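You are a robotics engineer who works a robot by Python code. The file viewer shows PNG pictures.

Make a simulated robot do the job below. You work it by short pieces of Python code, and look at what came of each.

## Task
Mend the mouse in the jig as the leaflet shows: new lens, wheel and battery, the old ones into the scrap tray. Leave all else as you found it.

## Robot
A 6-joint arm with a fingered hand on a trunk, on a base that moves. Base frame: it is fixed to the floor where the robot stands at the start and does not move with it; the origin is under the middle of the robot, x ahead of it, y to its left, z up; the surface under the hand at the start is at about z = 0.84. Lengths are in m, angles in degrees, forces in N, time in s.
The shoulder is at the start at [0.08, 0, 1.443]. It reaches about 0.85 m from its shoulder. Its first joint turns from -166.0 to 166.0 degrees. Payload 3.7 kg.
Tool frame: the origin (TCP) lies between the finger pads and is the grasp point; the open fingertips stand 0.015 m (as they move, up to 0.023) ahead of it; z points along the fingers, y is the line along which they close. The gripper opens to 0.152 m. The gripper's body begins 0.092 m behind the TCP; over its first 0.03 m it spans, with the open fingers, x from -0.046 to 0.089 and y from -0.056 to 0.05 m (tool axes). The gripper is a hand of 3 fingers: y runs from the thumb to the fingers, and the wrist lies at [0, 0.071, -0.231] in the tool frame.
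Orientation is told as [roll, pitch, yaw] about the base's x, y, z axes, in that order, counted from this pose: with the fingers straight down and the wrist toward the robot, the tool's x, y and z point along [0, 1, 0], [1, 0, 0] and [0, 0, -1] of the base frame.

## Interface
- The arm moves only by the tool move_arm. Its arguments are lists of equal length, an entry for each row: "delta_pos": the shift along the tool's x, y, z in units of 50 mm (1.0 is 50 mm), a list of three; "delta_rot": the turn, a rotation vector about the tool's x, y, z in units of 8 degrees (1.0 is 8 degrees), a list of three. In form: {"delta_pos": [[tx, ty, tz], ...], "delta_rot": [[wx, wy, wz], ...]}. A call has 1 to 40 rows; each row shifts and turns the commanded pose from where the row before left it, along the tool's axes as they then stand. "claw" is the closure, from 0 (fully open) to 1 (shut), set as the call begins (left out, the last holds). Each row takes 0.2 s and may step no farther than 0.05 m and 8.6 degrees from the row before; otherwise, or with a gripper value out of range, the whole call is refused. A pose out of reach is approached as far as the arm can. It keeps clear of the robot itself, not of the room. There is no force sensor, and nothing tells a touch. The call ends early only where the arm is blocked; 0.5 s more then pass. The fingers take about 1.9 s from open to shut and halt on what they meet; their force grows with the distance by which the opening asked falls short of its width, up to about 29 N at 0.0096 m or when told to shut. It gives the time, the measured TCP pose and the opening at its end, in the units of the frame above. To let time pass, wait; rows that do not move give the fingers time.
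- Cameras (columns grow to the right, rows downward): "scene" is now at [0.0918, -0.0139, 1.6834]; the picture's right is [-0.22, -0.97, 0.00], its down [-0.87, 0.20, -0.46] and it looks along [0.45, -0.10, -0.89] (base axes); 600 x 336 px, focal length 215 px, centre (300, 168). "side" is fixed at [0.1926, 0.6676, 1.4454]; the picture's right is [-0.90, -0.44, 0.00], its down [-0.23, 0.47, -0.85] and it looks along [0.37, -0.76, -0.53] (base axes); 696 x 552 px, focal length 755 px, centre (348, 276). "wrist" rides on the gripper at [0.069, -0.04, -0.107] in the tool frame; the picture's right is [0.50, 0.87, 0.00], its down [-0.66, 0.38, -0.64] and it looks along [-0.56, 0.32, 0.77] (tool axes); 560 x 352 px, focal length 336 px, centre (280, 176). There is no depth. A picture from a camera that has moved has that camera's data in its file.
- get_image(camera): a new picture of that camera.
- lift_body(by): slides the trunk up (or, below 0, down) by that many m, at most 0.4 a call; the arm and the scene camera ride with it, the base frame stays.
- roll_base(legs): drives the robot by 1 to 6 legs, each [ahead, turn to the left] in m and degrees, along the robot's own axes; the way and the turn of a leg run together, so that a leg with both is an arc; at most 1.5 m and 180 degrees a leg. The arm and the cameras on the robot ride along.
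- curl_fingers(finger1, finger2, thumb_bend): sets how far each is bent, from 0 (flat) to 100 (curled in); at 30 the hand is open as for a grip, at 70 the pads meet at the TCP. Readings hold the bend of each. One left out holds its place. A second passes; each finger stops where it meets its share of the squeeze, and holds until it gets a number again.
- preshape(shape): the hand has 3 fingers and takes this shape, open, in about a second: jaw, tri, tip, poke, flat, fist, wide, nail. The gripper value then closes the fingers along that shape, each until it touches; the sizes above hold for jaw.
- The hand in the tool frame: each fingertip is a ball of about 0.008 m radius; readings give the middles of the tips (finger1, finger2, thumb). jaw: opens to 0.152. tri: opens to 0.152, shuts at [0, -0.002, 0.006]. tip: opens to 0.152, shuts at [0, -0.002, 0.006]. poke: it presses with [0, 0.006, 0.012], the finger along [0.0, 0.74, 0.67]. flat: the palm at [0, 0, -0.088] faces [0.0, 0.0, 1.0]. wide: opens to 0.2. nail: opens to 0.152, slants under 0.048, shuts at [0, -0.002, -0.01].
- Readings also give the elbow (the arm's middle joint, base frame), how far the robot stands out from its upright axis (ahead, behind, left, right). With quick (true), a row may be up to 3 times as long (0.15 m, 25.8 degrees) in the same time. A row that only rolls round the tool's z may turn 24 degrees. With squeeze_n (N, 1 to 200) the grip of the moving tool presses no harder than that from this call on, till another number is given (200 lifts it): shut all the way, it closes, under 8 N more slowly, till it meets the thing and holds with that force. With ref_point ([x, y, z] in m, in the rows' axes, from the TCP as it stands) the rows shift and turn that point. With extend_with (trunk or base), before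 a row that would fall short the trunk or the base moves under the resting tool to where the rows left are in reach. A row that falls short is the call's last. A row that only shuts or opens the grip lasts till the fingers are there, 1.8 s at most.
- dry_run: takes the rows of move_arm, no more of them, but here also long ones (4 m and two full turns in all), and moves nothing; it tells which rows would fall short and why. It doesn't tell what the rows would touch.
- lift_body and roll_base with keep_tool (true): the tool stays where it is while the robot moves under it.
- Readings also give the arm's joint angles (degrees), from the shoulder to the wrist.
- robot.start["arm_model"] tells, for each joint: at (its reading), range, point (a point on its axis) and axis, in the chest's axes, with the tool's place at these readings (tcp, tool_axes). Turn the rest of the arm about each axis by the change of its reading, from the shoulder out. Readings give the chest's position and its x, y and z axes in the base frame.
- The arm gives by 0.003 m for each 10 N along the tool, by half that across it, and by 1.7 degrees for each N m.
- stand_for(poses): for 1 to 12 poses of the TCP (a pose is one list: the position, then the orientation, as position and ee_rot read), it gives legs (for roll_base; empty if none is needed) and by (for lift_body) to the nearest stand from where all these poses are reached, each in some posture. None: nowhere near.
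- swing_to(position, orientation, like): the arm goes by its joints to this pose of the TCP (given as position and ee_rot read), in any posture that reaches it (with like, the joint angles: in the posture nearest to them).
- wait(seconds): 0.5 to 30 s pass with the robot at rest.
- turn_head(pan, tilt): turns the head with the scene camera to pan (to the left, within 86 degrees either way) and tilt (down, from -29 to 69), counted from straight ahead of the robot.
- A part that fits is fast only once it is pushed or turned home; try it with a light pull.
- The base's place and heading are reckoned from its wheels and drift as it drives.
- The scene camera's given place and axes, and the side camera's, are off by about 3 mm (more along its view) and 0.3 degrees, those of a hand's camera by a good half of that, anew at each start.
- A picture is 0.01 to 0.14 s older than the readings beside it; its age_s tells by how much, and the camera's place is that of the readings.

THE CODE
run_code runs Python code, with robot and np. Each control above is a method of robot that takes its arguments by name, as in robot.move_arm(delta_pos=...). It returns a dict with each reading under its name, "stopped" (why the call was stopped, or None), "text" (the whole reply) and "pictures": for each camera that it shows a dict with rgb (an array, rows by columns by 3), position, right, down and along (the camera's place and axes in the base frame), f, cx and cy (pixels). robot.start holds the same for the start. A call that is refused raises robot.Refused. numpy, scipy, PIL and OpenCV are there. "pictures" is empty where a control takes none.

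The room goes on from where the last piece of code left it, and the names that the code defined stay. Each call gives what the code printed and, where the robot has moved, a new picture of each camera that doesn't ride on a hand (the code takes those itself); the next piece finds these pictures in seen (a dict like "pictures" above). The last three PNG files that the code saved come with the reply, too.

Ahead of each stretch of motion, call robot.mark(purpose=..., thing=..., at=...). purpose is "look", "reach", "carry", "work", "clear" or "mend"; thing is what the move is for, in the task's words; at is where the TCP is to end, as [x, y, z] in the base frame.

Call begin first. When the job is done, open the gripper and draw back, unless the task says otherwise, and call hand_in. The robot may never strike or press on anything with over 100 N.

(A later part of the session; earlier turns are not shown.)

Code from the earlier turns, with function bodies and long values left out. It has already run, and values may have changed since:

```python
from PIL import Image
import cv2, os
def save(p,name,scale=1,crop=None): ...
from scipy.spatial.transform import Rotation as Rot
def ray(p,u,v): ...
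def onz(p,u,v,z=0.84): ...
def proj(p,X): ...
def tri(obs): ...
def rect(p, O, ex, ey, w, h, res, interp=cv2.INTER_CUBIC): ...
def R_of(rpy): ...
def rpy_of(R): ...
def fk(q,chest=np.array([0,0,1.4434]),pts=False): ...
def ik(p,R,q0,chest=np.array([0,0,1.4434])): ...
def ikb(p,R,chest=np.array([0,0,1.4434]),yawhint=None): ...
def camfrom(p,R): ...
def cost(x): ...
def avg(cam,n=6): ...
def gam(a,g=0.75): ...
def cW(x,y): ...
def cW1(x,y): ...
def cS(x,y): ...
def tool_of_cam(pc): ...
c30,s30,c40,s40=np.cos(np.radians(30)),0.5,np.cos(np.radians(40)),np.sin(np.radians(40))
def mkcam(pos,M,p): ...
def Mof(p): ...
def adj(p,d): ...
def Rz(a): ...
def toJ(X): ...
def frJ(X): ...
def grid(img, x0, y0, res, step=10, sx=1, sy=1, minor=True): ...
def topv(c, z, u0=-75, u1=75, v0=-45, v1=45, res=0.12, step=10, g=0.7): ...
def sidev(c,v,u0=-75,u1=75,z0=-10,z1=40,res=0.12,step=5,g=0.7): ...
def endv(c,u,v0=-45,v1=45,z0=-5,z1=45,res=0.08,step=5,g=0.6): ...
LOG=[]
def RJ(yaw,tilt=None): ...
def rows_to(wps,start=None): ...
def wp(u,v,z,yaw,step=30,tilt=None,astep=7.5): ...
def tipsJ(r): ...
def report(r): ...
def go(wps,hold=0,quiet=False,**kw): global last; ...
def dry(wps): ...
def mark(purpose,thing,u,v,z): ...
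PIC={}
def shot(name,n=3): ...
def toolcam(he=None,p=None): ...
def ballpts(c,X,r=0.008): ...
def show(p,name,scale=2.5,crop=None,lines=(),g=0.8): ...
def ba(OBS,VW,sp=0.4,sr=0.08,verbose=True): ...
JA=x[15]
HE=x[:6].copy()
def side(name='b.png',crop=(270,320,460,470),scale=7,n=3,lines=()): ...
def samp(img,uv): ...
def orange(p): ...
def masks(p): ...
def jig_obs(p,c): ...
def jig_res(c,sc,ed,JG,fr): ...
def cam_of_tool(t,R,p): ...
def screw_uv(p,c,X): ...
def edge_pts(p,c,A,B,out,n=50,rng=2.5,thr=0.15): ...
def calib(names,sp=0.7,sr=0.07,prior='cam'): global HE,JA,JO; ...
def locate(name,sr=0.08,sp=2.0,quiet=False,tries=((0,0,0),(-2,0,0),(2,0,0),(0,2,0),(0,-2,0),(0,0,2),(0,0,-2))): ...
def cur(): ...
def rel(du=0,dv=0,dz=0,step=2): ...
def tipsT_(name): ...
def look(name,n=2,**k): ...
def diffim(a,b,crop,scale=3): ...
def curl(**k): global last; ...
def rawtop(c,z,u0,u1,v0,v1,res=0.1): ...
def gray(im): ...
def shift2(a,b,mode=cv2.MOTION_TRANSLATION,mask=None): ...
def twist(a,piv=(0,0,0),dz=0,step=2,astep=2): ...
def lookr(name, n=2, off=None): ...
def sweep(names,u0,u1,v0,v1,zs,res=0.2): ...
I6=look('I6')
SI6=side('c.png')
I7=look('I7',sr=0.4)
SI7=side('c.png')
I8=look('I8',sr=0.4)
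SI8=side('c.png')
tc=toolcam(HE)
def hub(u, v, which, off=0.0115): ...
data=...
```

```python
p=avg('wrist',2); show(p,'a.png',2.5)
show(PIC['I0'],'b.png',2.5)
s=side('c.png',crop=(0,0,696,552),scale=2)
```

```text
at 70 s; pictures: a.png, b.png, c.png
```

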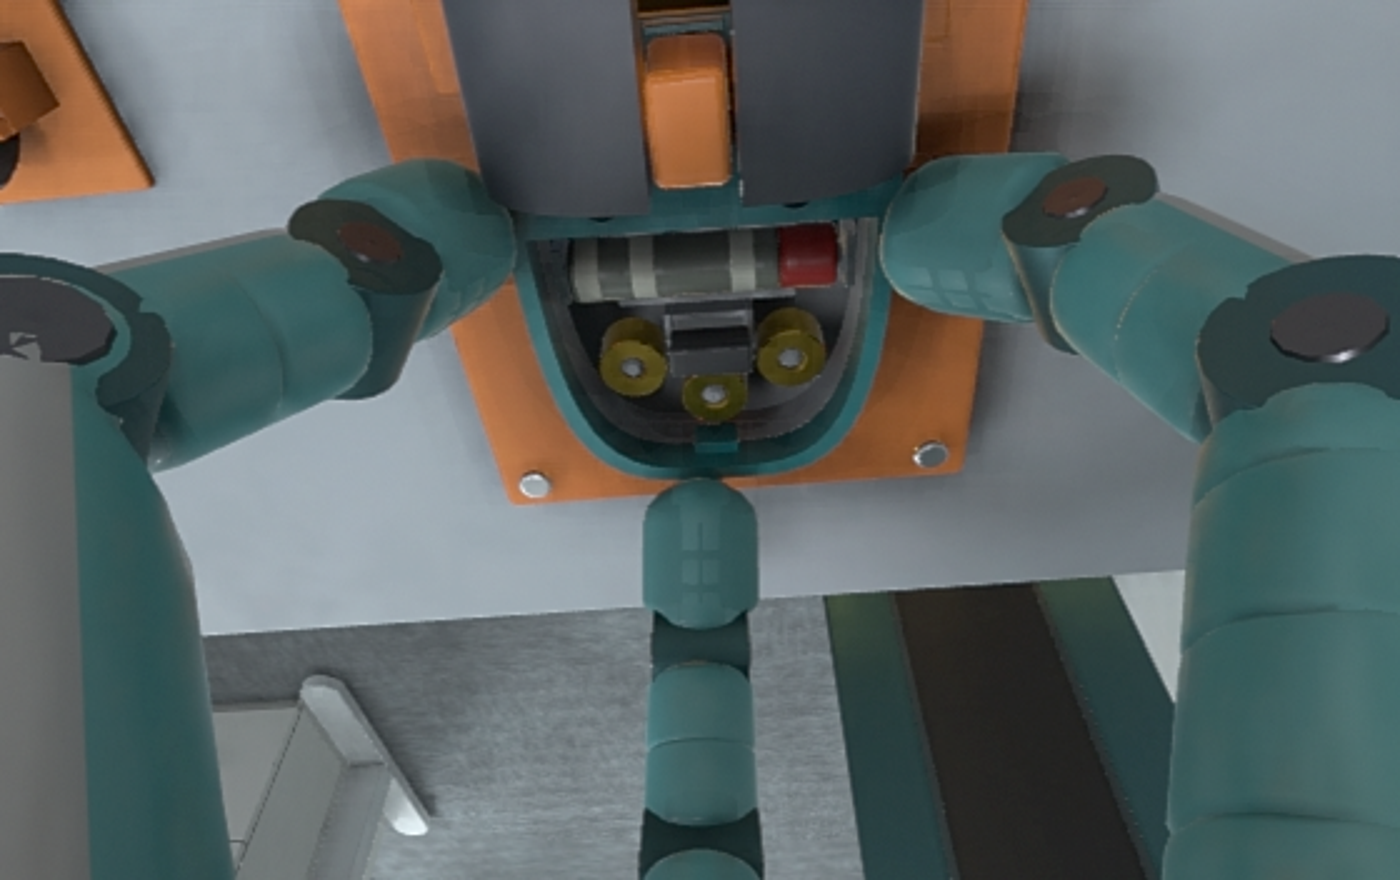

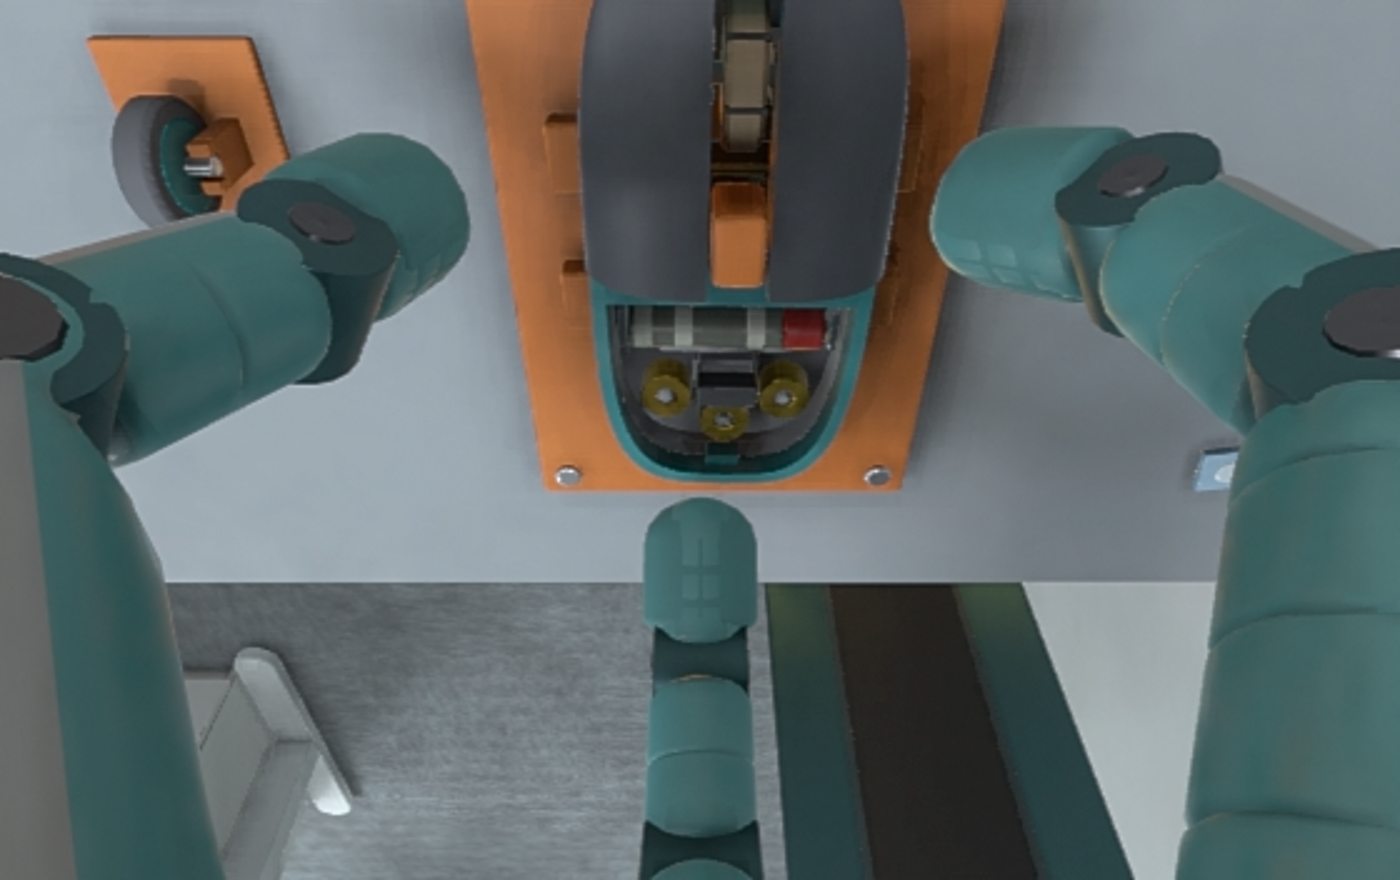

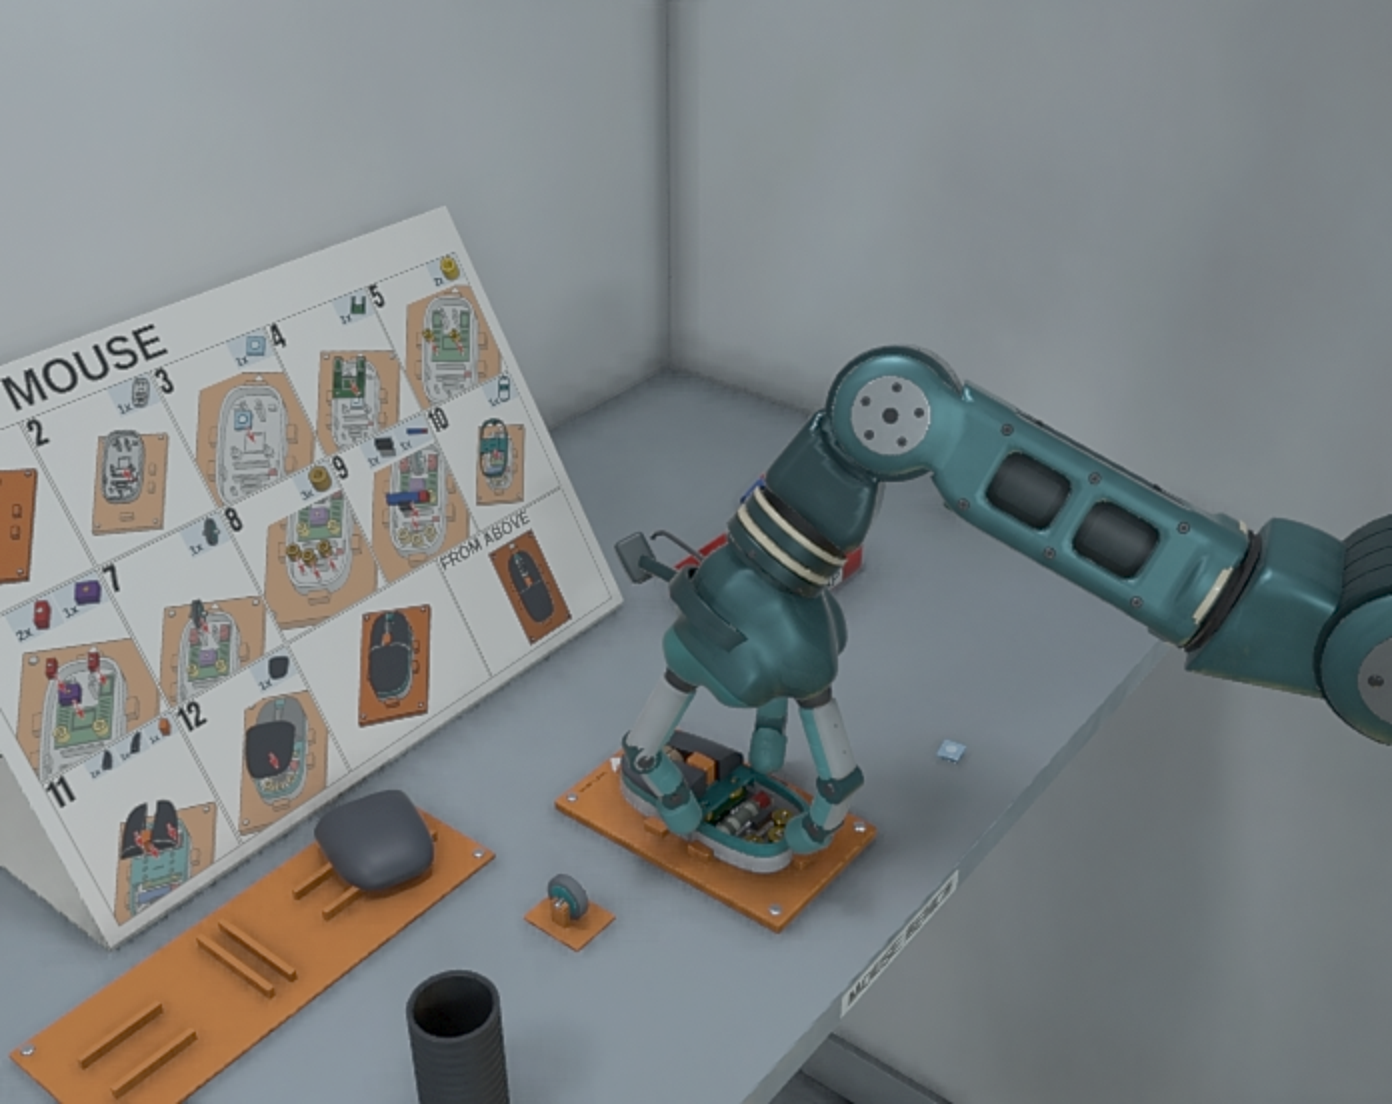

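```python
names={}
for k,p in PIC.items():
    if 'read' in p: names.setdefault(p['read']['clock'],[]).append(k)
for i,(p,R,r) in enumerate(LOG):
    yaw=np.degrees(np.arctan2(*( (Rz(JA).T@R@np.array([0,1,0]))[[1,0]])))
    ks=names.get(r['clock'],[])
    s=''
    for k in ks:
        if 'tool' in PIC[k]:
            t,Rt=PIC[k]['tool']
            s+=f" {k} true {np.round(toJ(t),1)} rot {np.round(np.degrees(Rot.from_matrix(Rz(JA).T@Rt@R.T@Rz(JA)).as_rotvec()),1)}"
    print(i,r['clock'],'cmd',np.round(toJ(p),1),round(yaw,1),'meas',np.round(toJ(r['position']),1),r['shape'],list(r['bend'].values()) if isinstance(r['bend'],dict) else r['bend'],s)
```

```text
0 4.6 cmd [-27.3  -0.   63.7] -120.1 meas [-26.7  -0.3  62. ] jaw [47.0, 47.0, 46.0]  A1 true [-28.    0.4  62.6] rot [-0.   0.  -0.1]
1 5.9 cmd [-32.6   0.1  32.4] -120.0 meas [-34.   -1.   33.6] jaw [47.0, 47.0, 47.0]  A2 true [-34.4   0.6  31.7] rot [ 0.  0. -0.]
2 7.6 cmd [-32.6   0.1  32.4] -120.0 meas [-34.2  -0.8  33.5] jaw [53.0, 58.0, 53.0]  A3 true [-34.8   0.4  32. ] rot [-0.   0.  -0.1]
3 9.7 cmd [-32.6   0.1  42.4] -120.0 meas [-32.1   0.1  42.1] jaw [58.0, 65.0, 57.0]  A4 true [-33.7   0.3  41.9] rot [-0.   0.  -0.1]
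4 11.9 cmd [-32.6   0.1  28.4] -120.0 meas [-33.3  -0.5  28.6] jaw [48.0, 48.0, 48.0]  B0 true [-34.4   0.5  27.9] rot [ 0.  0. -0.]
5 13.2 cmd [-32.6   0.1  28.4] -120.0 meas [-33.3  -0.6  28.9] jaw [52.0, 55.0, 52.0]  B1 true [-34.3   0.3  28.2] rot [ 0.  0. -0.]
6 14.1 cmd [-32.6   0.1  31.4] -120.0 meas [-34.7   0.4  32.1] jaw [55.0, 60.0, 54.0]  B2 true [-35.7   1.1  31.3] rot [ 0.1  0.2 -0. ]
7 14.9 cmd [-32.6   0.1  33.9] -120.0 meas [-35.2   0.1  33.8] jaw [55.0, 61.0, 54.0]  B3 true [-36.3   1.3  33.2] rot [0.1 0.1 0. ]
8 16.5 cmd [-32.6   0.1  26. ] -120.0 meas [-35.3   0.2  30.4] jaw [55.0, 63.0, 54.0]  B4 true [-34.4   1.5  29.7] rot [ 0.   0.1 -0.1]
9 19.2 cmd [-32.6   0.1  28.4] -120.0 meas [-33.4  -0.   28.8] jaw [48.0, 48.0, 47.0]  B5 true [-34.5   1.2  27.9] rot [ 0.  0. -0.]
10 19.7 cmd [-32.6  -0.8  29.4] -120.0 meas [-32.5  -0.9  29.4] jaw [48.0, 48.0, 47.0] 
11 20.9 cmd [-32.6  -0.8  29.4] -120.0 meas [-32.7  -0.4  30.4] fingers [53.0, 57.0, 55.0]  C0 true [-33.8   0.6  30.1] rot [ 0.  0. -0.]
12 21.8 cmd [-32.6  -0.8  32.9] -120.0 meas [-33.9  -1.3  32.6] fingers [54.0, 57.0, 54.0]  C1 true [-34.7  -0.   31.5] rot [-0.  0. -0.]
13 22.6 cmd [-32.6  -0.8  35.9] -120.0 meas [-32.9  -0.   35.6] fingers [54.0, 57.0, 54.0]  C2 true [-34.5   0.2  34.3] rot [ 0.  0. -0.]
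14 23.7 cmd [-32.6  -0.8  29. ] -120.0 meas [-32.4  -0.9  30. ] fingers [54.0, 57.0, 54.0]  C3 true [-33.8   0.2  30.4] rot [ 0. -0. -0.]
15 24.8 cmd [-32.6  -0.8  29. ] -120.0 meas [-33.   -0.8  28.5] fingers [51.0, 55.0, 50.0] 
16 25.5 cmd [-32.6  -0.8  33.3] -120.0 meas [-33.3   0.4  33. ] fingers [51.0, 55.0, 51.0]  D0 true [-35.2  -0.2  32.7] rot [ 0.  0. -0.]
17 26.4 cmd [-32.6  -0.8  33.3] -120.0 meas [-33.3   0.5  33. ] fingers [53.0, 58.0, 53.0]  D1 true [-35.1  -0.   32.7] rot [ 0.  0. -0.] D2 true [-35.1  -0.   32.7] rot [ 0.  0. -0.]
18 27.7 cmd [-32.6  -0.8  33.3] -120.0 meas [-33.2  -1.1  33.4] fingers [54.0, 59.0, 55.0] 
19 28.4 cmd [-32.6  -0.8  33.3] -120.0 meas [-33.   -1.3  33.2] fingers [54.0, 58.0, 57.0]  D3 true [-35.2   0.1  33.2] rot [ 0.   0.  -0.1]
20 29.5 cmd [-32.6  -0.8  37.3] -120.0 meas [-31.7   0.   36.4] fingers [54.0, 59.0, 54.0]  D4 true [-33.9   0.5  36.9] rot [ 0.  0. -0.]
21 30.3 cmd [-32.6  -0.8  37.3] -120.0 meas [-31.8  -0.   36.3] fingers [49.0, 52.0, 49.0] 
22 31.4 cmd [-29.   -0.8  27. ] -120.0 meas [-29.1  -1.8  25.4] fingers [49.0, 52.0, 49.0]  E0 true [-30.8  -0.3  26.5] rot [ 0.  0. -0.]
23 32.7 cmd [-29.   -0.8  27. ] -120.0 meas [-30.8  -0.9  27. ] fingers [53.0, 56.0, 54.0] 
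24 32.9 cmd [-29.   -0.8  27. ] -120.0 meas [-30.9  -1.   26.9] fingers [53.0, 56.0, 54.0]  E1 true [-30.9   0.4  26.9] rot [ 0.  0. -0.]
25 34.0 cmd [-28.8  -3.1  27. ] -115.5 meas [-29.7  -1.9  27.6] fingers [53.0, 56.0, 53.0]  E2 true [-31.   -2.2  27. ] rot [ 0.   0.1 -0.1]
26 35.0 cmd [-28.8  -3.1  30. ] -115.5 meas [-29.7  -2.1  30. ] fingers [53.0, 56.0, 53.0]  E3 true [-30.4  -1.7  28.8] rot [ 0.1  0.1 -0. ]
27 35.9 cmd [-28.8  -3.1  26.5] -115.5 meas [-30.6  -2.2  27.2] fingers [54.0, 56.0, 54.0] 
28 36.9 cmd [-28.8  -3.1  26.5] -115.5 meas [-30.2  -3.3  26.6] fingers [49.0, 53.0, 50.0] 
29 38.0 cmd [-30.   -0.6  31.5] -120.0 meas [-31.3  -0.7  31.4] fingers [49.0, 53.0, 50.0]  F0 true [-31.4   0.3  30.9] rot [0. 0. 0.]
30 39.1 cmd [-30.   -0.6  31.5] -120.0 meas [-31.5  -0.3  31.9] fingers [54.0, 58.0, 54.0] 
31 39.4 cmd [-30.   -0.6  31.5] -120.0 meas [-30.2  -0.6  31.4] fingers [54.0, 58.0, 54.0]  F1 true [-31.6   0.6  31.4] rot [0.  0.  0.1]
32 40.7 cmd [-30.   -0.6  37.5] -120.0 meas [-30.5  -1.   37.4] fingers [53.0, 54.0, 54.0]  F2 true [-30.8   0.3  36.5] rot [0. 0. 0.]
33 41.2 cmd [-30.   -0.6  37.5] -120.0 meas [-30.5  -0.9  37.4] fingers [54.0, 57.0, 54.0]  F3 true [-31.    0.4  36.6] rot [0. 0. 0.]
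34 42.0 cmd [-30.   -0.6  37.5] -120.0 meas [-30.6  -0.9  37.4] fingers [50.0, 54.0, 50.0] 
35 42.9 cmd [-32.2  -1.7  29.6] -117.0 meas [-32.8  -1.   30.6] fingers [50.0, 54.0, 50.0]  G0 true [-33.7  -1.   29.1] rot [0.1 0.  0.1]
36 44.1 cmd [-32.2  -1.7  29.6] -117.0 meas [-32.2  -1.8  30.3] fingers [53.0, 57.0, 55.0] 
37 44.4 cmd [-32.2  -1.7  29.6] -117.0 meas [-32.2  -1.8  30.1] fingers [53.0, 57.0, 54.0]  G1 true [-33.   -0.5  30. ] rot [ 0.  -0.   0.1]
38 46.3 cmd [-32.2   1.1  32.1] -123.5 meas [-33.1   0.8  31.8] fingers [54.0, 57.0, 55.0]  G2 true [-33.2   1.9  31.1] rot [ 0.2  0.2 -0.1]
39 47.4 cmd [-32.2   1.5  35.1] -124.5 meas [-32.5   1.1  34.7] fingers [53.0, 57.0, 55.0]  G3 true [-33.6   2.1  34.3] rot [-0.   0.2  0.2]
40 49.3 cmd [-32.3   1.2  47.1] -121.0 meas [-32.    3.1  46.6] fingers [53.0, 58.0, 55.0]  G4 true [-33.5   2.4  46.3] rot [-0.1  0.1 -0. ]
41 50.7 cmd [40. 85. 72.] -132.0 meas [40.  87.2 72.3] fingers [54.0, 58.0, 55.0] 
42 52.2 cmd [40. 85. 72.] -132.0 meas [40.6 86.7 73.3] fingers [54.0, 58.0, 55.0]  H0 true [39.3 87.7 72. ] rot [ 0.  -0.  -0.1]
43 53.6 cmd [122. 142.  30.] -142.0 meas [122.3 143.   30.7] fingers [54.0, 58.0, 55.0]  H1 true [120.4 143.1  29.4] rot [0. 0. 0.]
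44 54.8 cmd [122.5 142.   12.5] -142.0 meas [124.4 144.4  15.6] fingers [53.0, 57.0, 54.0]  H2 true [123.5 144.8  15.1] rot [0. 0. 0.]
45 55.9 cmd [122.5 142.   12.5] -142.0 meas [123.5 143.6  13. ] fingers [50.0, 53.0, 50.0]  H3 true [122.3 144.2  12.1] rot [0. 0. 0.]
46 57.5 cmd [ 90. 110.  70.] -138.0 meas [ 91.2 110.5  69. ] fingers [50.0, 53.0, 50.0] 
47 58.9 cmd [ 5.  5. 66.] -120.0 meas [ 7.1  7.7 65.6] fingers [50.0, 53.0, 50.0]  I0 true [ 5.4  7.2 65.2] rot [-0.   0.   0.1]
48 60.0 cmd [-30.7  -1.7  36. ] -121.0 meas [-30.1  -1.8  34.8] fingers [50.0, 53.0, 50.0]  I1 true [-31.9  -0.3  34.2] rot [-0.  0.  0.]
49 60.7 cmd [-29.3  -0.9  27.4] -121.0 meas [-29.7  -0.7  27. ] fingers [50.0, 53.0, 50.0]  I2 true [-30.9  -0.3  25.9] rot [-0.  0.  0.]
50 62.0 cmd [-29.3  -0.9  27.4] -121.0 meas [-28.7  -0.3  27. ] fingers [53.0, 55.0, 53.0] 
51 62.7 cmd [-29.3  -0.9  27.4] -121.0 meas [-28.9  -0.4  27.5] fingers [52.0, 54.0, 55.0]  I3 true [-30.3   0.5  26.6] rot [-0. -0.  0.]
52 63.8 cmd [-29.3  -0.9  27.4] -121.0 meas [-28.4  -1.3  28.3] fingers [55.0, 57.0, 54.0] 
53 64.0 cmd [-29.3  -0.9  27.4] -121.0 meas [-28.4  -1.3  28.5] fingers [55.0, 58.0, 54.0]  I4 true [-30.8  -0.5  27.4] rot [-0.1 -0.  -0. ]
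54 64.3 cmd [-29.3  -0.9  27.4] -121.0 meas [-28.4  -1.3  28.6] fingers [55.0, 58.0, 54.0] 
55 65.3 cmd [-29.3  -0.9  27.4] -121.0 meas [-28.3   0.1  27. ] fingers [49.0, 52.0, 49.0] 
56 65.8 cmd [-29.   -0.4  24.2] -121.0 meas [-28.2  -1.7  23.1] fingers [49.0, 52.0, 49.0]  I5 true [-30.1   0.4  22.8] rot [-0.  0.  0.]
57 67.0 cmd [-29.   -0.4  24.2] -121.0 meas [-28.1  -1.6  23.6] fingers [53.0, 55.0, 54.0] 
58 67.5 cmd [-29.   -0.4  24.2] -121.0 meas [-28.1  -1.7  23.5] fingers [53.0, 55.0, 54.0]  I6 true [-30.    0.5  23.1] rot [-0. -0.  0.]
59 68.6 cmd [-29.    1.6  26. ] -125.0 meas [-28.7   1.6  25.5] fingers [53.0, 55.0, 54.0]  I7 true [-30.4   2.5  24.5] rot [-0.1  0.1  0.5]
60 69.6 cmd [-28.9   2.   28.5] -125.7 meas [-28.7   2.1  30.4] fingers [54.0, 55.0, 53.0]  I8 true [-29.4   2.8  28.9] rot [-0.1  0.1  0. ]
at 70 s; pictures: none, as the robot has not moved
```

```python
ims=[]
for k in ['A2','A3','A4','B0','B2','B3','C0','C1','C2']:
    im=show(PIC[k],None,1.6,(130,0,430,230),(),0.7)
    im=cv2.putText(im.copy(),k,(5,25),0,0.9,(255,255,0),2)
    ims.append(im)
Image.fromarray(np.vstack([np.hstack(ims[i:i+3]) for i in (0,3,6)])).save('a.png')
ims=[]
for k in ['G1','G2','G3','I2','I4','I5','I6','I7','I8']:
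    im=show(PIC[k],None,1.6,(130,0,430,230),(),0.7)
    im=cv2.putText(im.copy(),k,(5,25),0,0.9,(255,255,0),2)
    ims.append(im)
Image.fromarray(np.vstack([np.hstack(ims[i:i+3]) for i in (0,3,6)])).save('b.png')
```

```text
at 70 s; pictures: a.png, b.png
```

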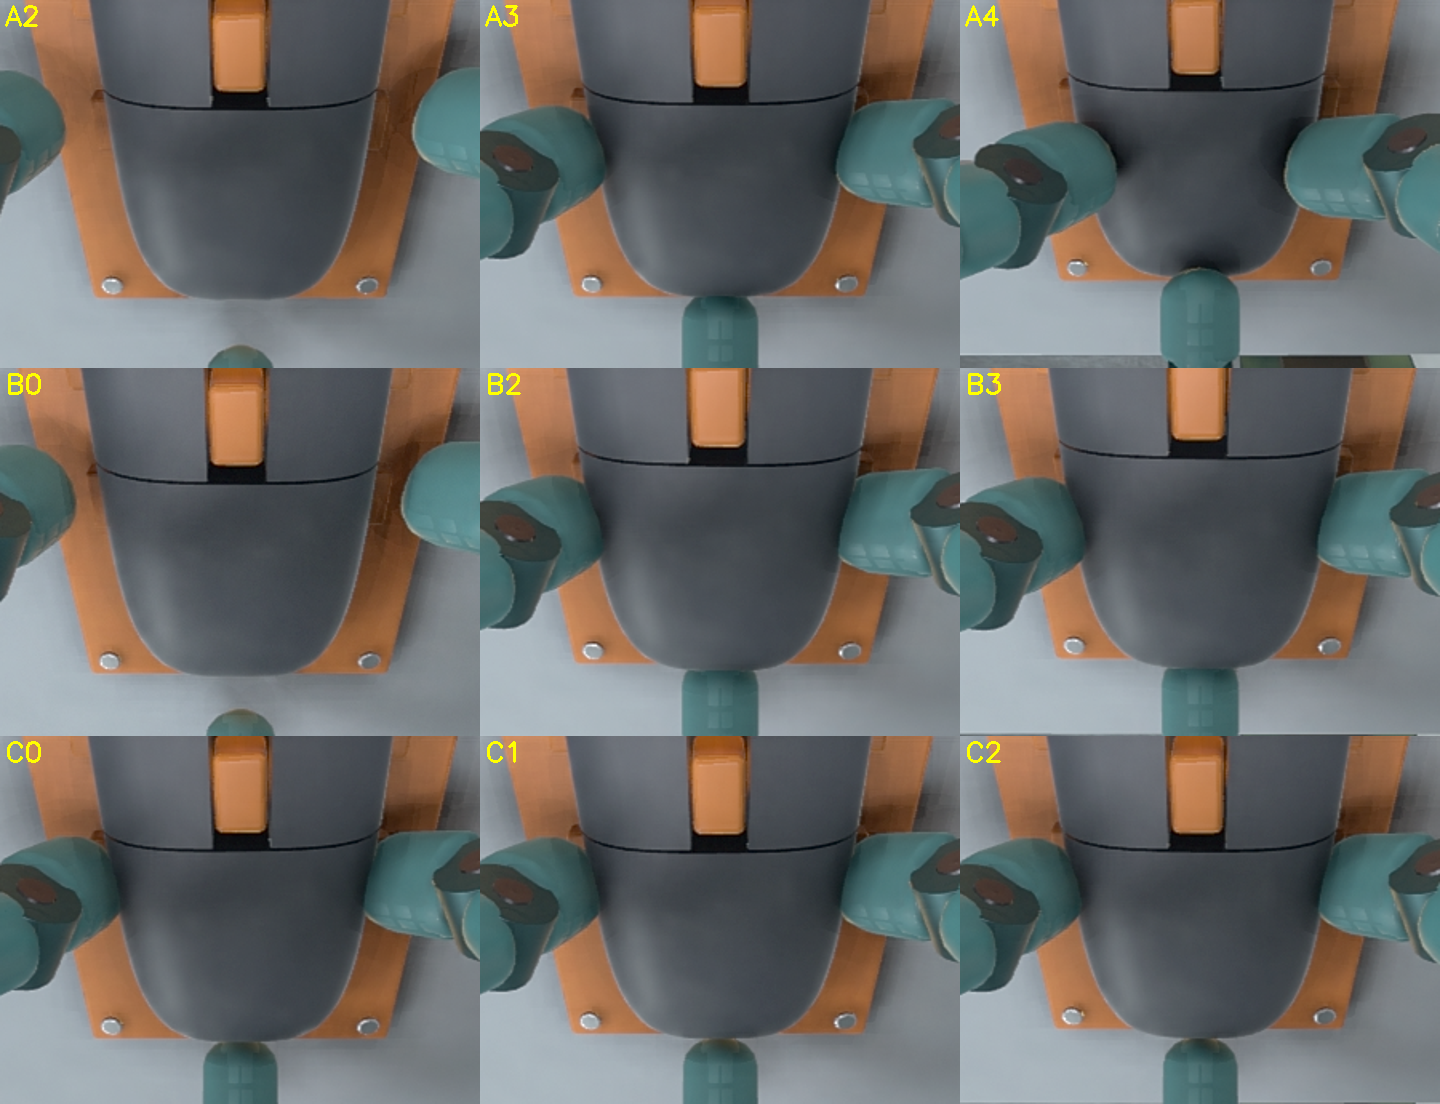

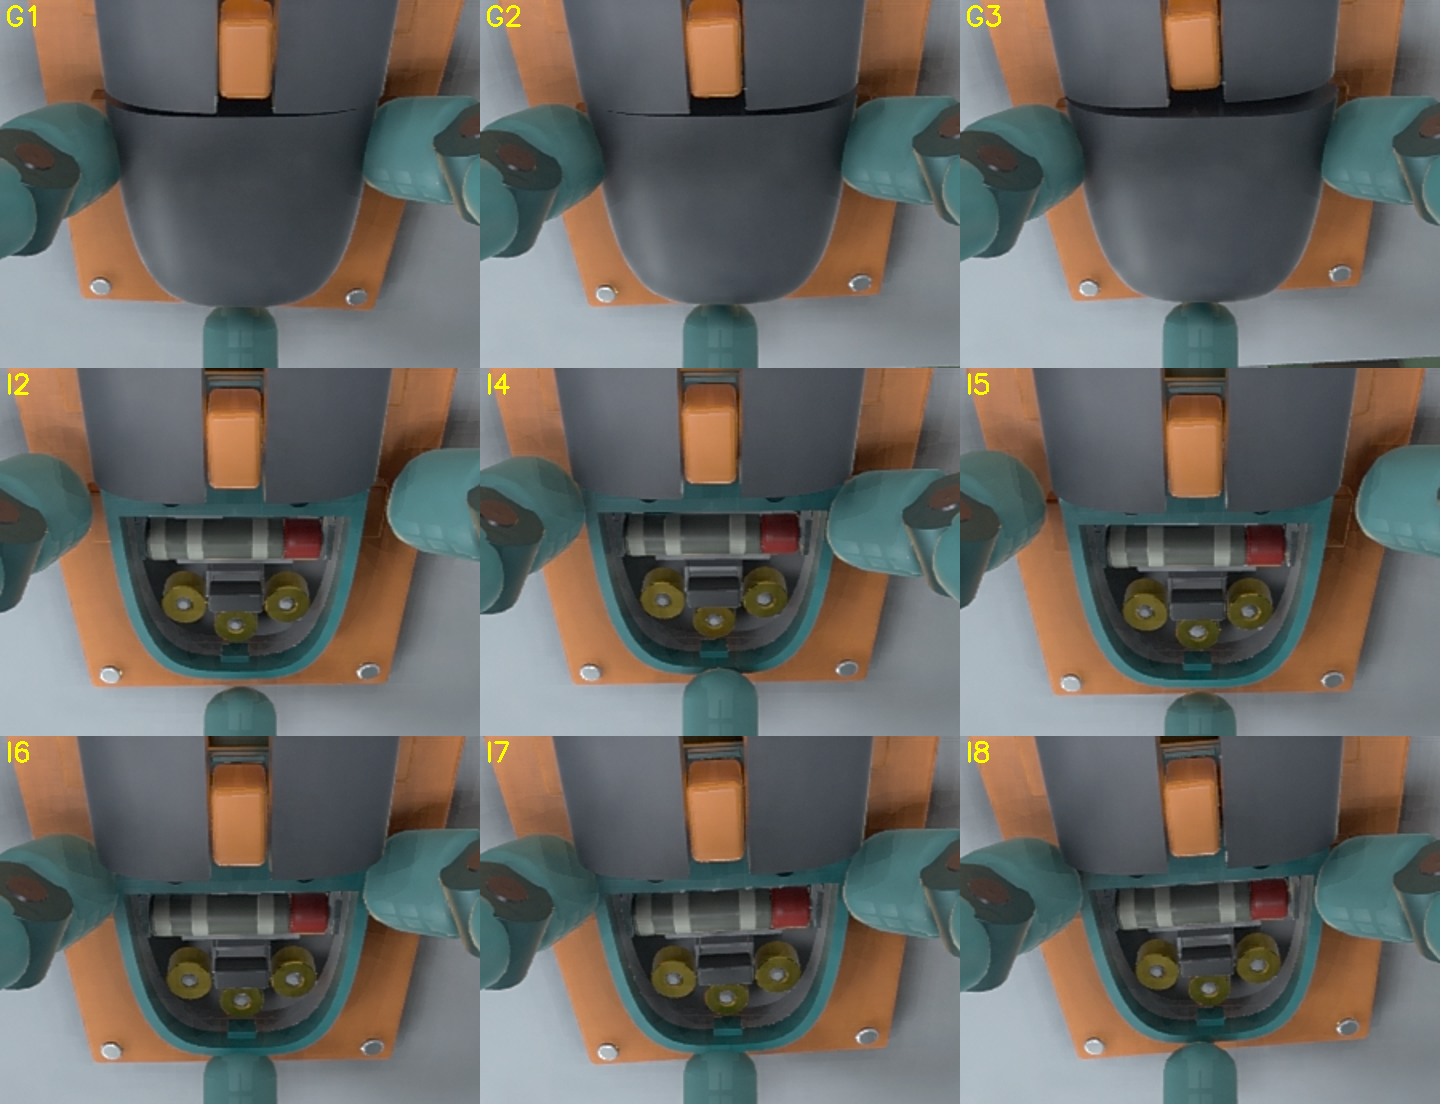

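```python
ims=[];keys=['A1','A2','A3','A4','B0','B1','B2','B3','B4','B5','C0','C1','C2','C3','D0','D1','D3','D4','E0','E1','E2','E3','F0','F1','F2','G0','G1','G2','G3','G4','I1','I2','I3','I4','I5','I6','I7','I8']
def org(im):
    im=im.astype(np.float32);return cv2.GaussianBlur((im[...,0]-im[...,2])/(im.sum(-1)+30),(0,0),1.5)
ref=org(rawtop(PIC['A2']['cam'],33,-3,12,-8,8))
for k in keys:
    im=rawtop(PIC[k]['cam'],33,-3,12,-8,8)
    try:
        M,cc=shift2(ref,org(im));print(k,'du %.2f dv %.2f cc %.3f'%(M[0,2]*.1,-M[1,2]*.1,cc))
    except Exception as e: print(k,'fail')
```

```text
A1 du -0.14 dv -0.12 cc 0.995
A2 du 0.00 dv -0.00 cc 1.000
A3 du 0.39 dv -0.36 cc 0.997
A4 du 0.37 dv 0.37 cc 0.994
B0 du 0.28 dv 0.40 cc 0.997
B1 du -0.05 dv -0.41 cc 0.998
B2 du 1.28 dv 0.89 cc 0.989
B3 du 1.24 dv 1.19 cc 0.979
B4 du 4.21 dv 0.88 cc 0.995
B5 du 0.61 dv 0.43 cc 0.998
C0 du 0.19 dv -0.26 cc 0.998
C1 du -1.56 dv -0.46 cc 0.997
C2 du -2.26 dv 0.17 cc 0.991
C3 du 0.03 dv -0.21 cc 0.995
D0 du -0.36 dv -0.53 cc 0.997
D1 du -0.45 dv -0.47 cc 0.997
D3 du 0.44 dv -0.43 cc 0.995
D4 du 0.60 dv -0.31 cc 0.996
E0 du 0.59 dv -0.34 cc 0.995
E1 du 0.13 dv -0.53 cc 0.995
E2 du 0.09 dv 0.11 cc 0.994
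E3 du 0.49 dv -0.98 cc 0.992
F0 du 0.73 dv 0.06 cc 0.992
F1 du 0.65 dv 0.04 cc 0.992
F2 du 0.66 dv 0.06 cc 0.994
G0 du 0.73 dv 0.18 cc 0.995
G1 du 0.74 dv 0.01 cc 0.994
G2 du 0.36 dv -0.48 cc 0.996
G3 du 0.17 dv -0.58 cc 0.992
G4 du 0.33 dv -0.43 cc 0.980
I1 du 0.46 dv -0.56 cc 0.967
I2 du 0.58 dv -0.60 cc 0.971
I3 du 0.65 dv -0.65 cc 0.970
I4 du 1.12 dv -0.28 cc 0.968
I5 du 1.19 dv -0.15 cc 0.969
I6 du 1.04 dv -0.70 cc 0.970
I7 du 0.77 dv -0.79 cc 0.969
I8 du 0.98 dv -0.36 cc 0.967
at 70 s; pictures: none, as the robot has not moved
```

```python
print({k:(v if k not in('pictures','arm_model','text') else '...') for k,v in robot.start.items()})
print(last['text'])
```

```text
{'stopped': None, 'text': '...', 'clock': 0.0, 'position': [0.542, 0.2594, 1.0872], 'ee_rot': [0.0, -0.2, 0.0], 'grip_width': 0.1518, 'shape': 'jaw', 'bend': [30.0, 30.0, 30.0], 'fingertips': [[0.0738, 0.0427, 0.006], [-0.0735, 0.0423, 0.0069], [-0.0007, -0.0843, 0.0052]], 'joint angles': [-25.9, 77.0, 0.0, 2.3, 18.1, -115.2, 28.3], 'elbow': [0.3891, 0.1494, 1.4016], 'trunk travel left (down, up)': [-0.804, 0.036], 'robot x, y, heading': [0.0011, -0.0021, 0.0], 'stands out': [0.672, 0.268, 0.354, 0.304], 'chest position': [0.0001, 0.0004, 1.4434], 'chest axes': [[1.0, 0.0, 0.0], [0.0, 1.0, -0.0001], [0.0, 0.0001, 1.0]], 'head pan, tilt': [-12.9, 62.8], 'pictures': '...', 'arm_model': '...'}
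clock: 69.6
position: [0.4493, 0.0677, 0.8804]
ee_rot: [0.0, -0.2, -137.3]
grip_width: 0.0533
shape: fingers
bend: [54.0, 55.0, 53.0]
fingertips: [[0.0338, 0.0206, 0.0058], [-0.0318, 0.0189, 0.006], [0.0, -0.04, 0.0062]]
joint angles: [-3.6, 4.7, 0.0, 106.6, 24.2, -79.4, 143.3]
elbow: [0.1423, 0.0022, 1.0468]
joints allow a turn about the tool's z of: [20.0, -60.0]
trunk travel left (down, up): [-0.744, 0.096]
robot x, y, heading: [0.0011, -0.0021, 0.0]
stands out: [0.557, 0.268, 0.304, 0.304]
chest position: [-0.0009, -0.0011, 1.3846]
chest axes: [[1.0, 0.0, 0.0003], [0.0, 1.0, 0.0001], [-0.0003, -0.0001, 1.0]]
head pan, tilt: [-12.9, 62.8]
at 70 s; pictures: none, as the robot has not moved
```

```python
a=topv(PIC['I0']['cam'],14,-65,10,-33,33,0.1,5,0.5)
b=topv(PIC['I5']['cam'],14,-65,10,-33,33,0.1,5,0.5)
Image.fromarray(np.hstack([a,b])).save('a.png')
s=side('b.png',crop=(300,340,440,450),scale=10,n=6)
show(PIC['I5'],'c.png',7,(200,70,370,200),(),0.5)
for k in ['I0','I1','I2','I5']: print(k,toJ(PIC[k]['cam']['position']).round(1))
```

```text
I0 [ 81.6   7.1 168. ]
I1 [ 44.2  -1.9 136.9]
I2 [ 45.2  -1.9 128.6]
I5 [ 46.   -1.2 125.6]
at 70 s; pictures: a.png, b.png, c.png
```

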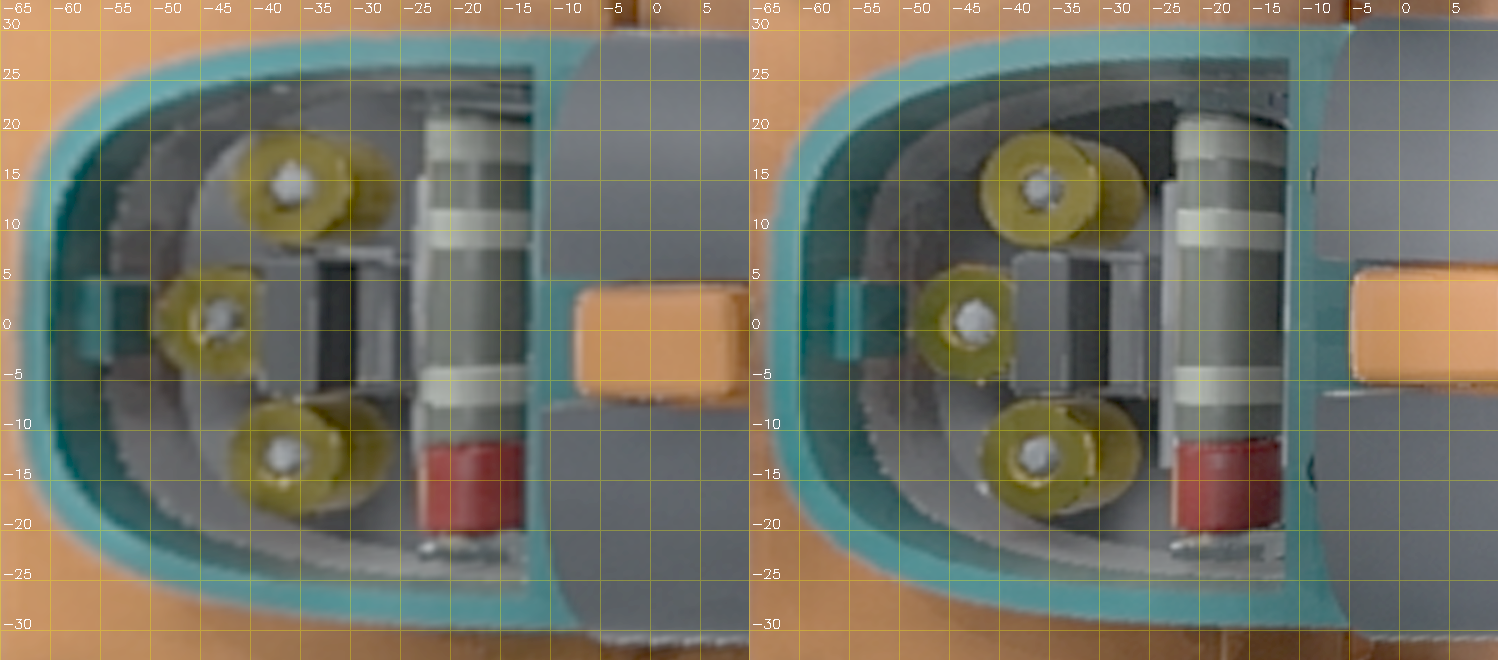

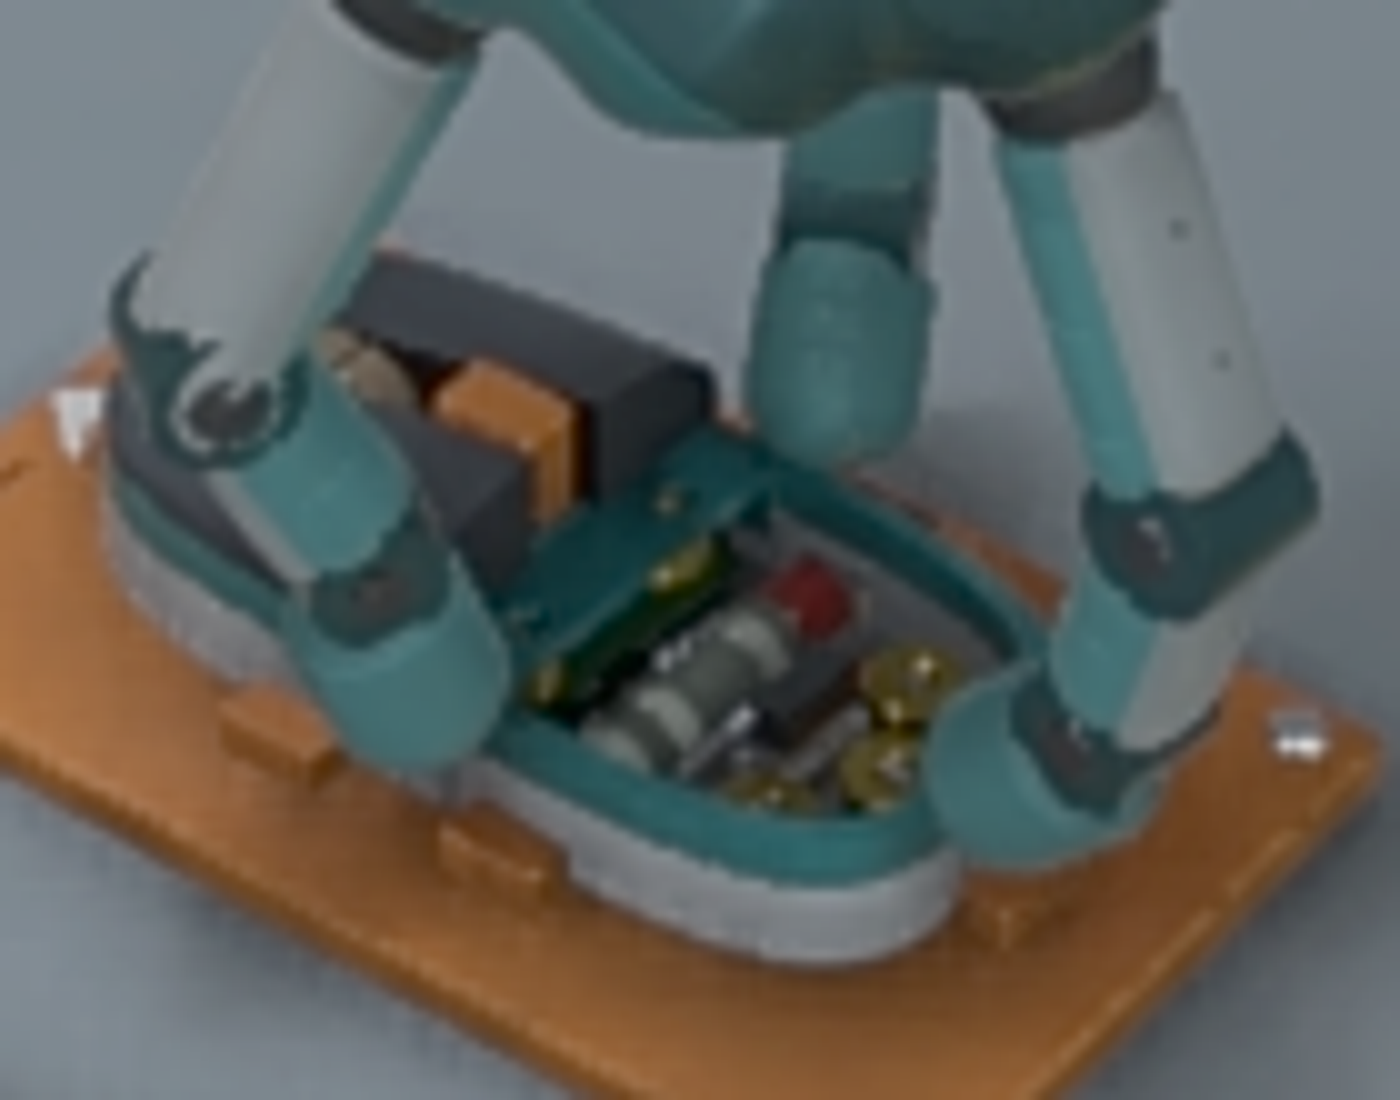

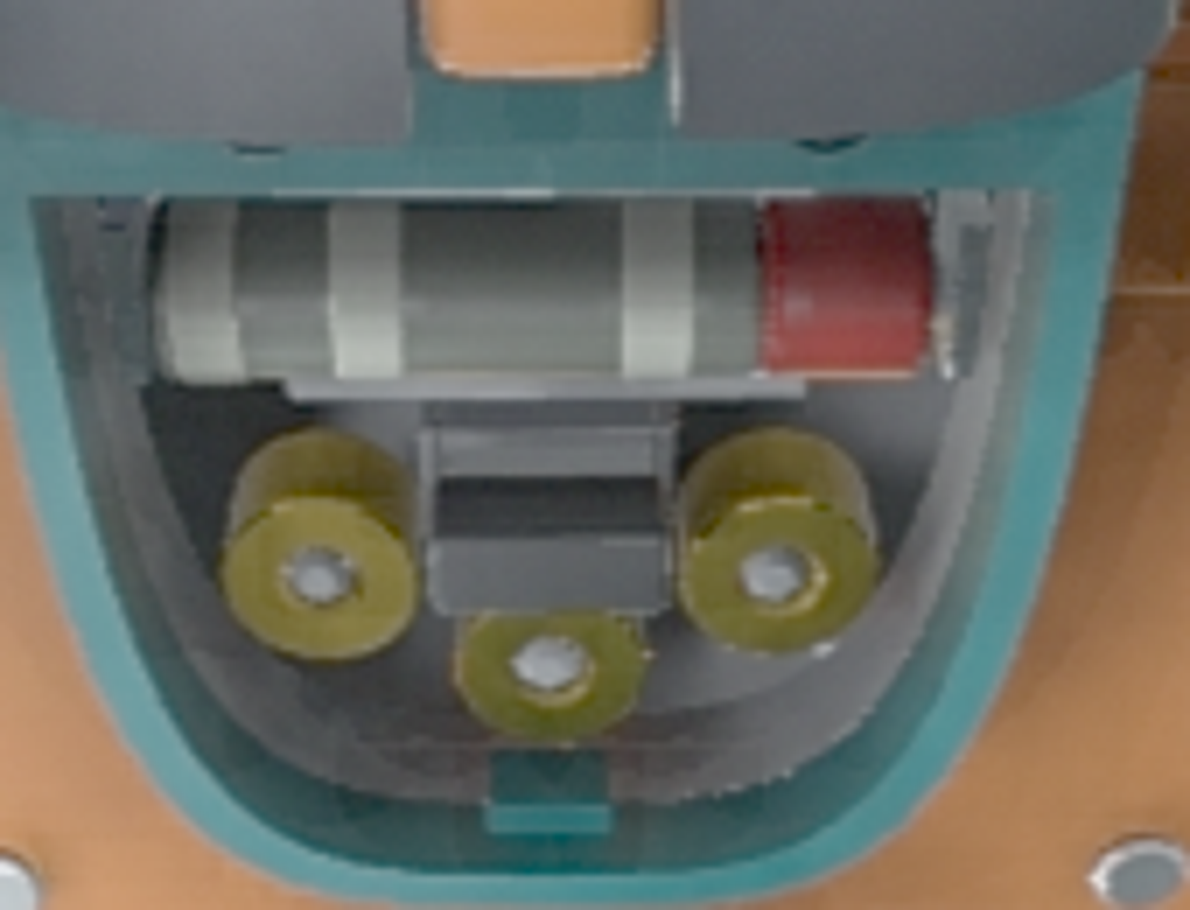

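```python
def wpt(pt,u,v,z,yaw,tilt=None,step=30,astep=7.5):
    # pose that puts the tool point pt (mm, tool axes) at J(u,v,z)
    R=RJ(yaw,tilt);return (frJ([u,v,z])-R@np.asarray(pt,float)*1e-3,R,step,astep)
def tipsJ(name):
    p=PIC[name];t,R=p['tool'];return np.array([toJ(t+R@np.array(f)) for f in p['read']['fingertips']])
F2=np.array([-7,4,6.])
w=wpt(F2,-36+1.2,0.3-0.8,29.5,-120.3,(0,7,0),3,4)
print(toJ(w[0]))
dry([w])
mark('mend','frame',*toJ(w[0]))
go([rel(0,0,4.5,5),w])
curl(finger1=50,finger2=70,thumb_bend=50)
OFF=np.array([-1.2,0.8,-0.8])
p=look('J0');print(tipsJ('J0').round(1))
show(p,'a.png',2.5)
s=side('b.png',crop=(300,340,440,450),scale=10,n=4)
```

```text
[-26.067   -0.5781  34.4728]
3 rows: every row is in reach
fingertips at the last pose, as now bent (base frame): [[0.463, 0.028, 0.876], [0.416, 0.073, 0.883], [0.478, 0.095, 0.876]]
t 70.9 stop None | cmdJ [-26.1  -0.6  34.5] measJ [-25.    1.2  34. ] rot err [ 0.2 -0.2  0.2] 
  grip 0.0562 fingers bend [53.0, 55.0, 53.0] tip r [39.9 36.7 41.6] tip z [6.  5.7 5.1] 
  q [-1.0, 10.4, 0.0, 100.8, 29.7, -88.2, 140.1] chest [-0.0003, -0.001, 1.3845]
t 71.9 stop None | cmdJ [-26.1  -0.6  34.5] measJ [-25.4   1.2  33.6] rot err [ 0.1 -0.2  0.1] 
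  grip 0.0648 fingers bend [50.0, 69.0, 50.0] tip r [45.7  9.8 46.1] tip z [4.9 6.9 5.4] 
  q [-1.0, 10.3, 0.0, 100.8, 29.6, -88.0, 140.2] chest [-0.0005, -0.001, 1.3845]
J0 cmd [-26.1  -0.6  34.5] true [-26.9    1.08  33.52] true-cmd [-0.83  1.65 -0.95] rot [0.04 0.02 0.1 ] n 1 60 rms 0.46
[[-4.8, -38.5, 25.8], [-37.5, 1.3, 27.9], [-4.7, 41.0, 25.4]]
[[ -4.8 -38.5  25.8]
 [-37.5   1.3  27.9]
 [ -4.7  41.   25.4]]
at 72 s; pictures: scene, side, a.png, b.png
```

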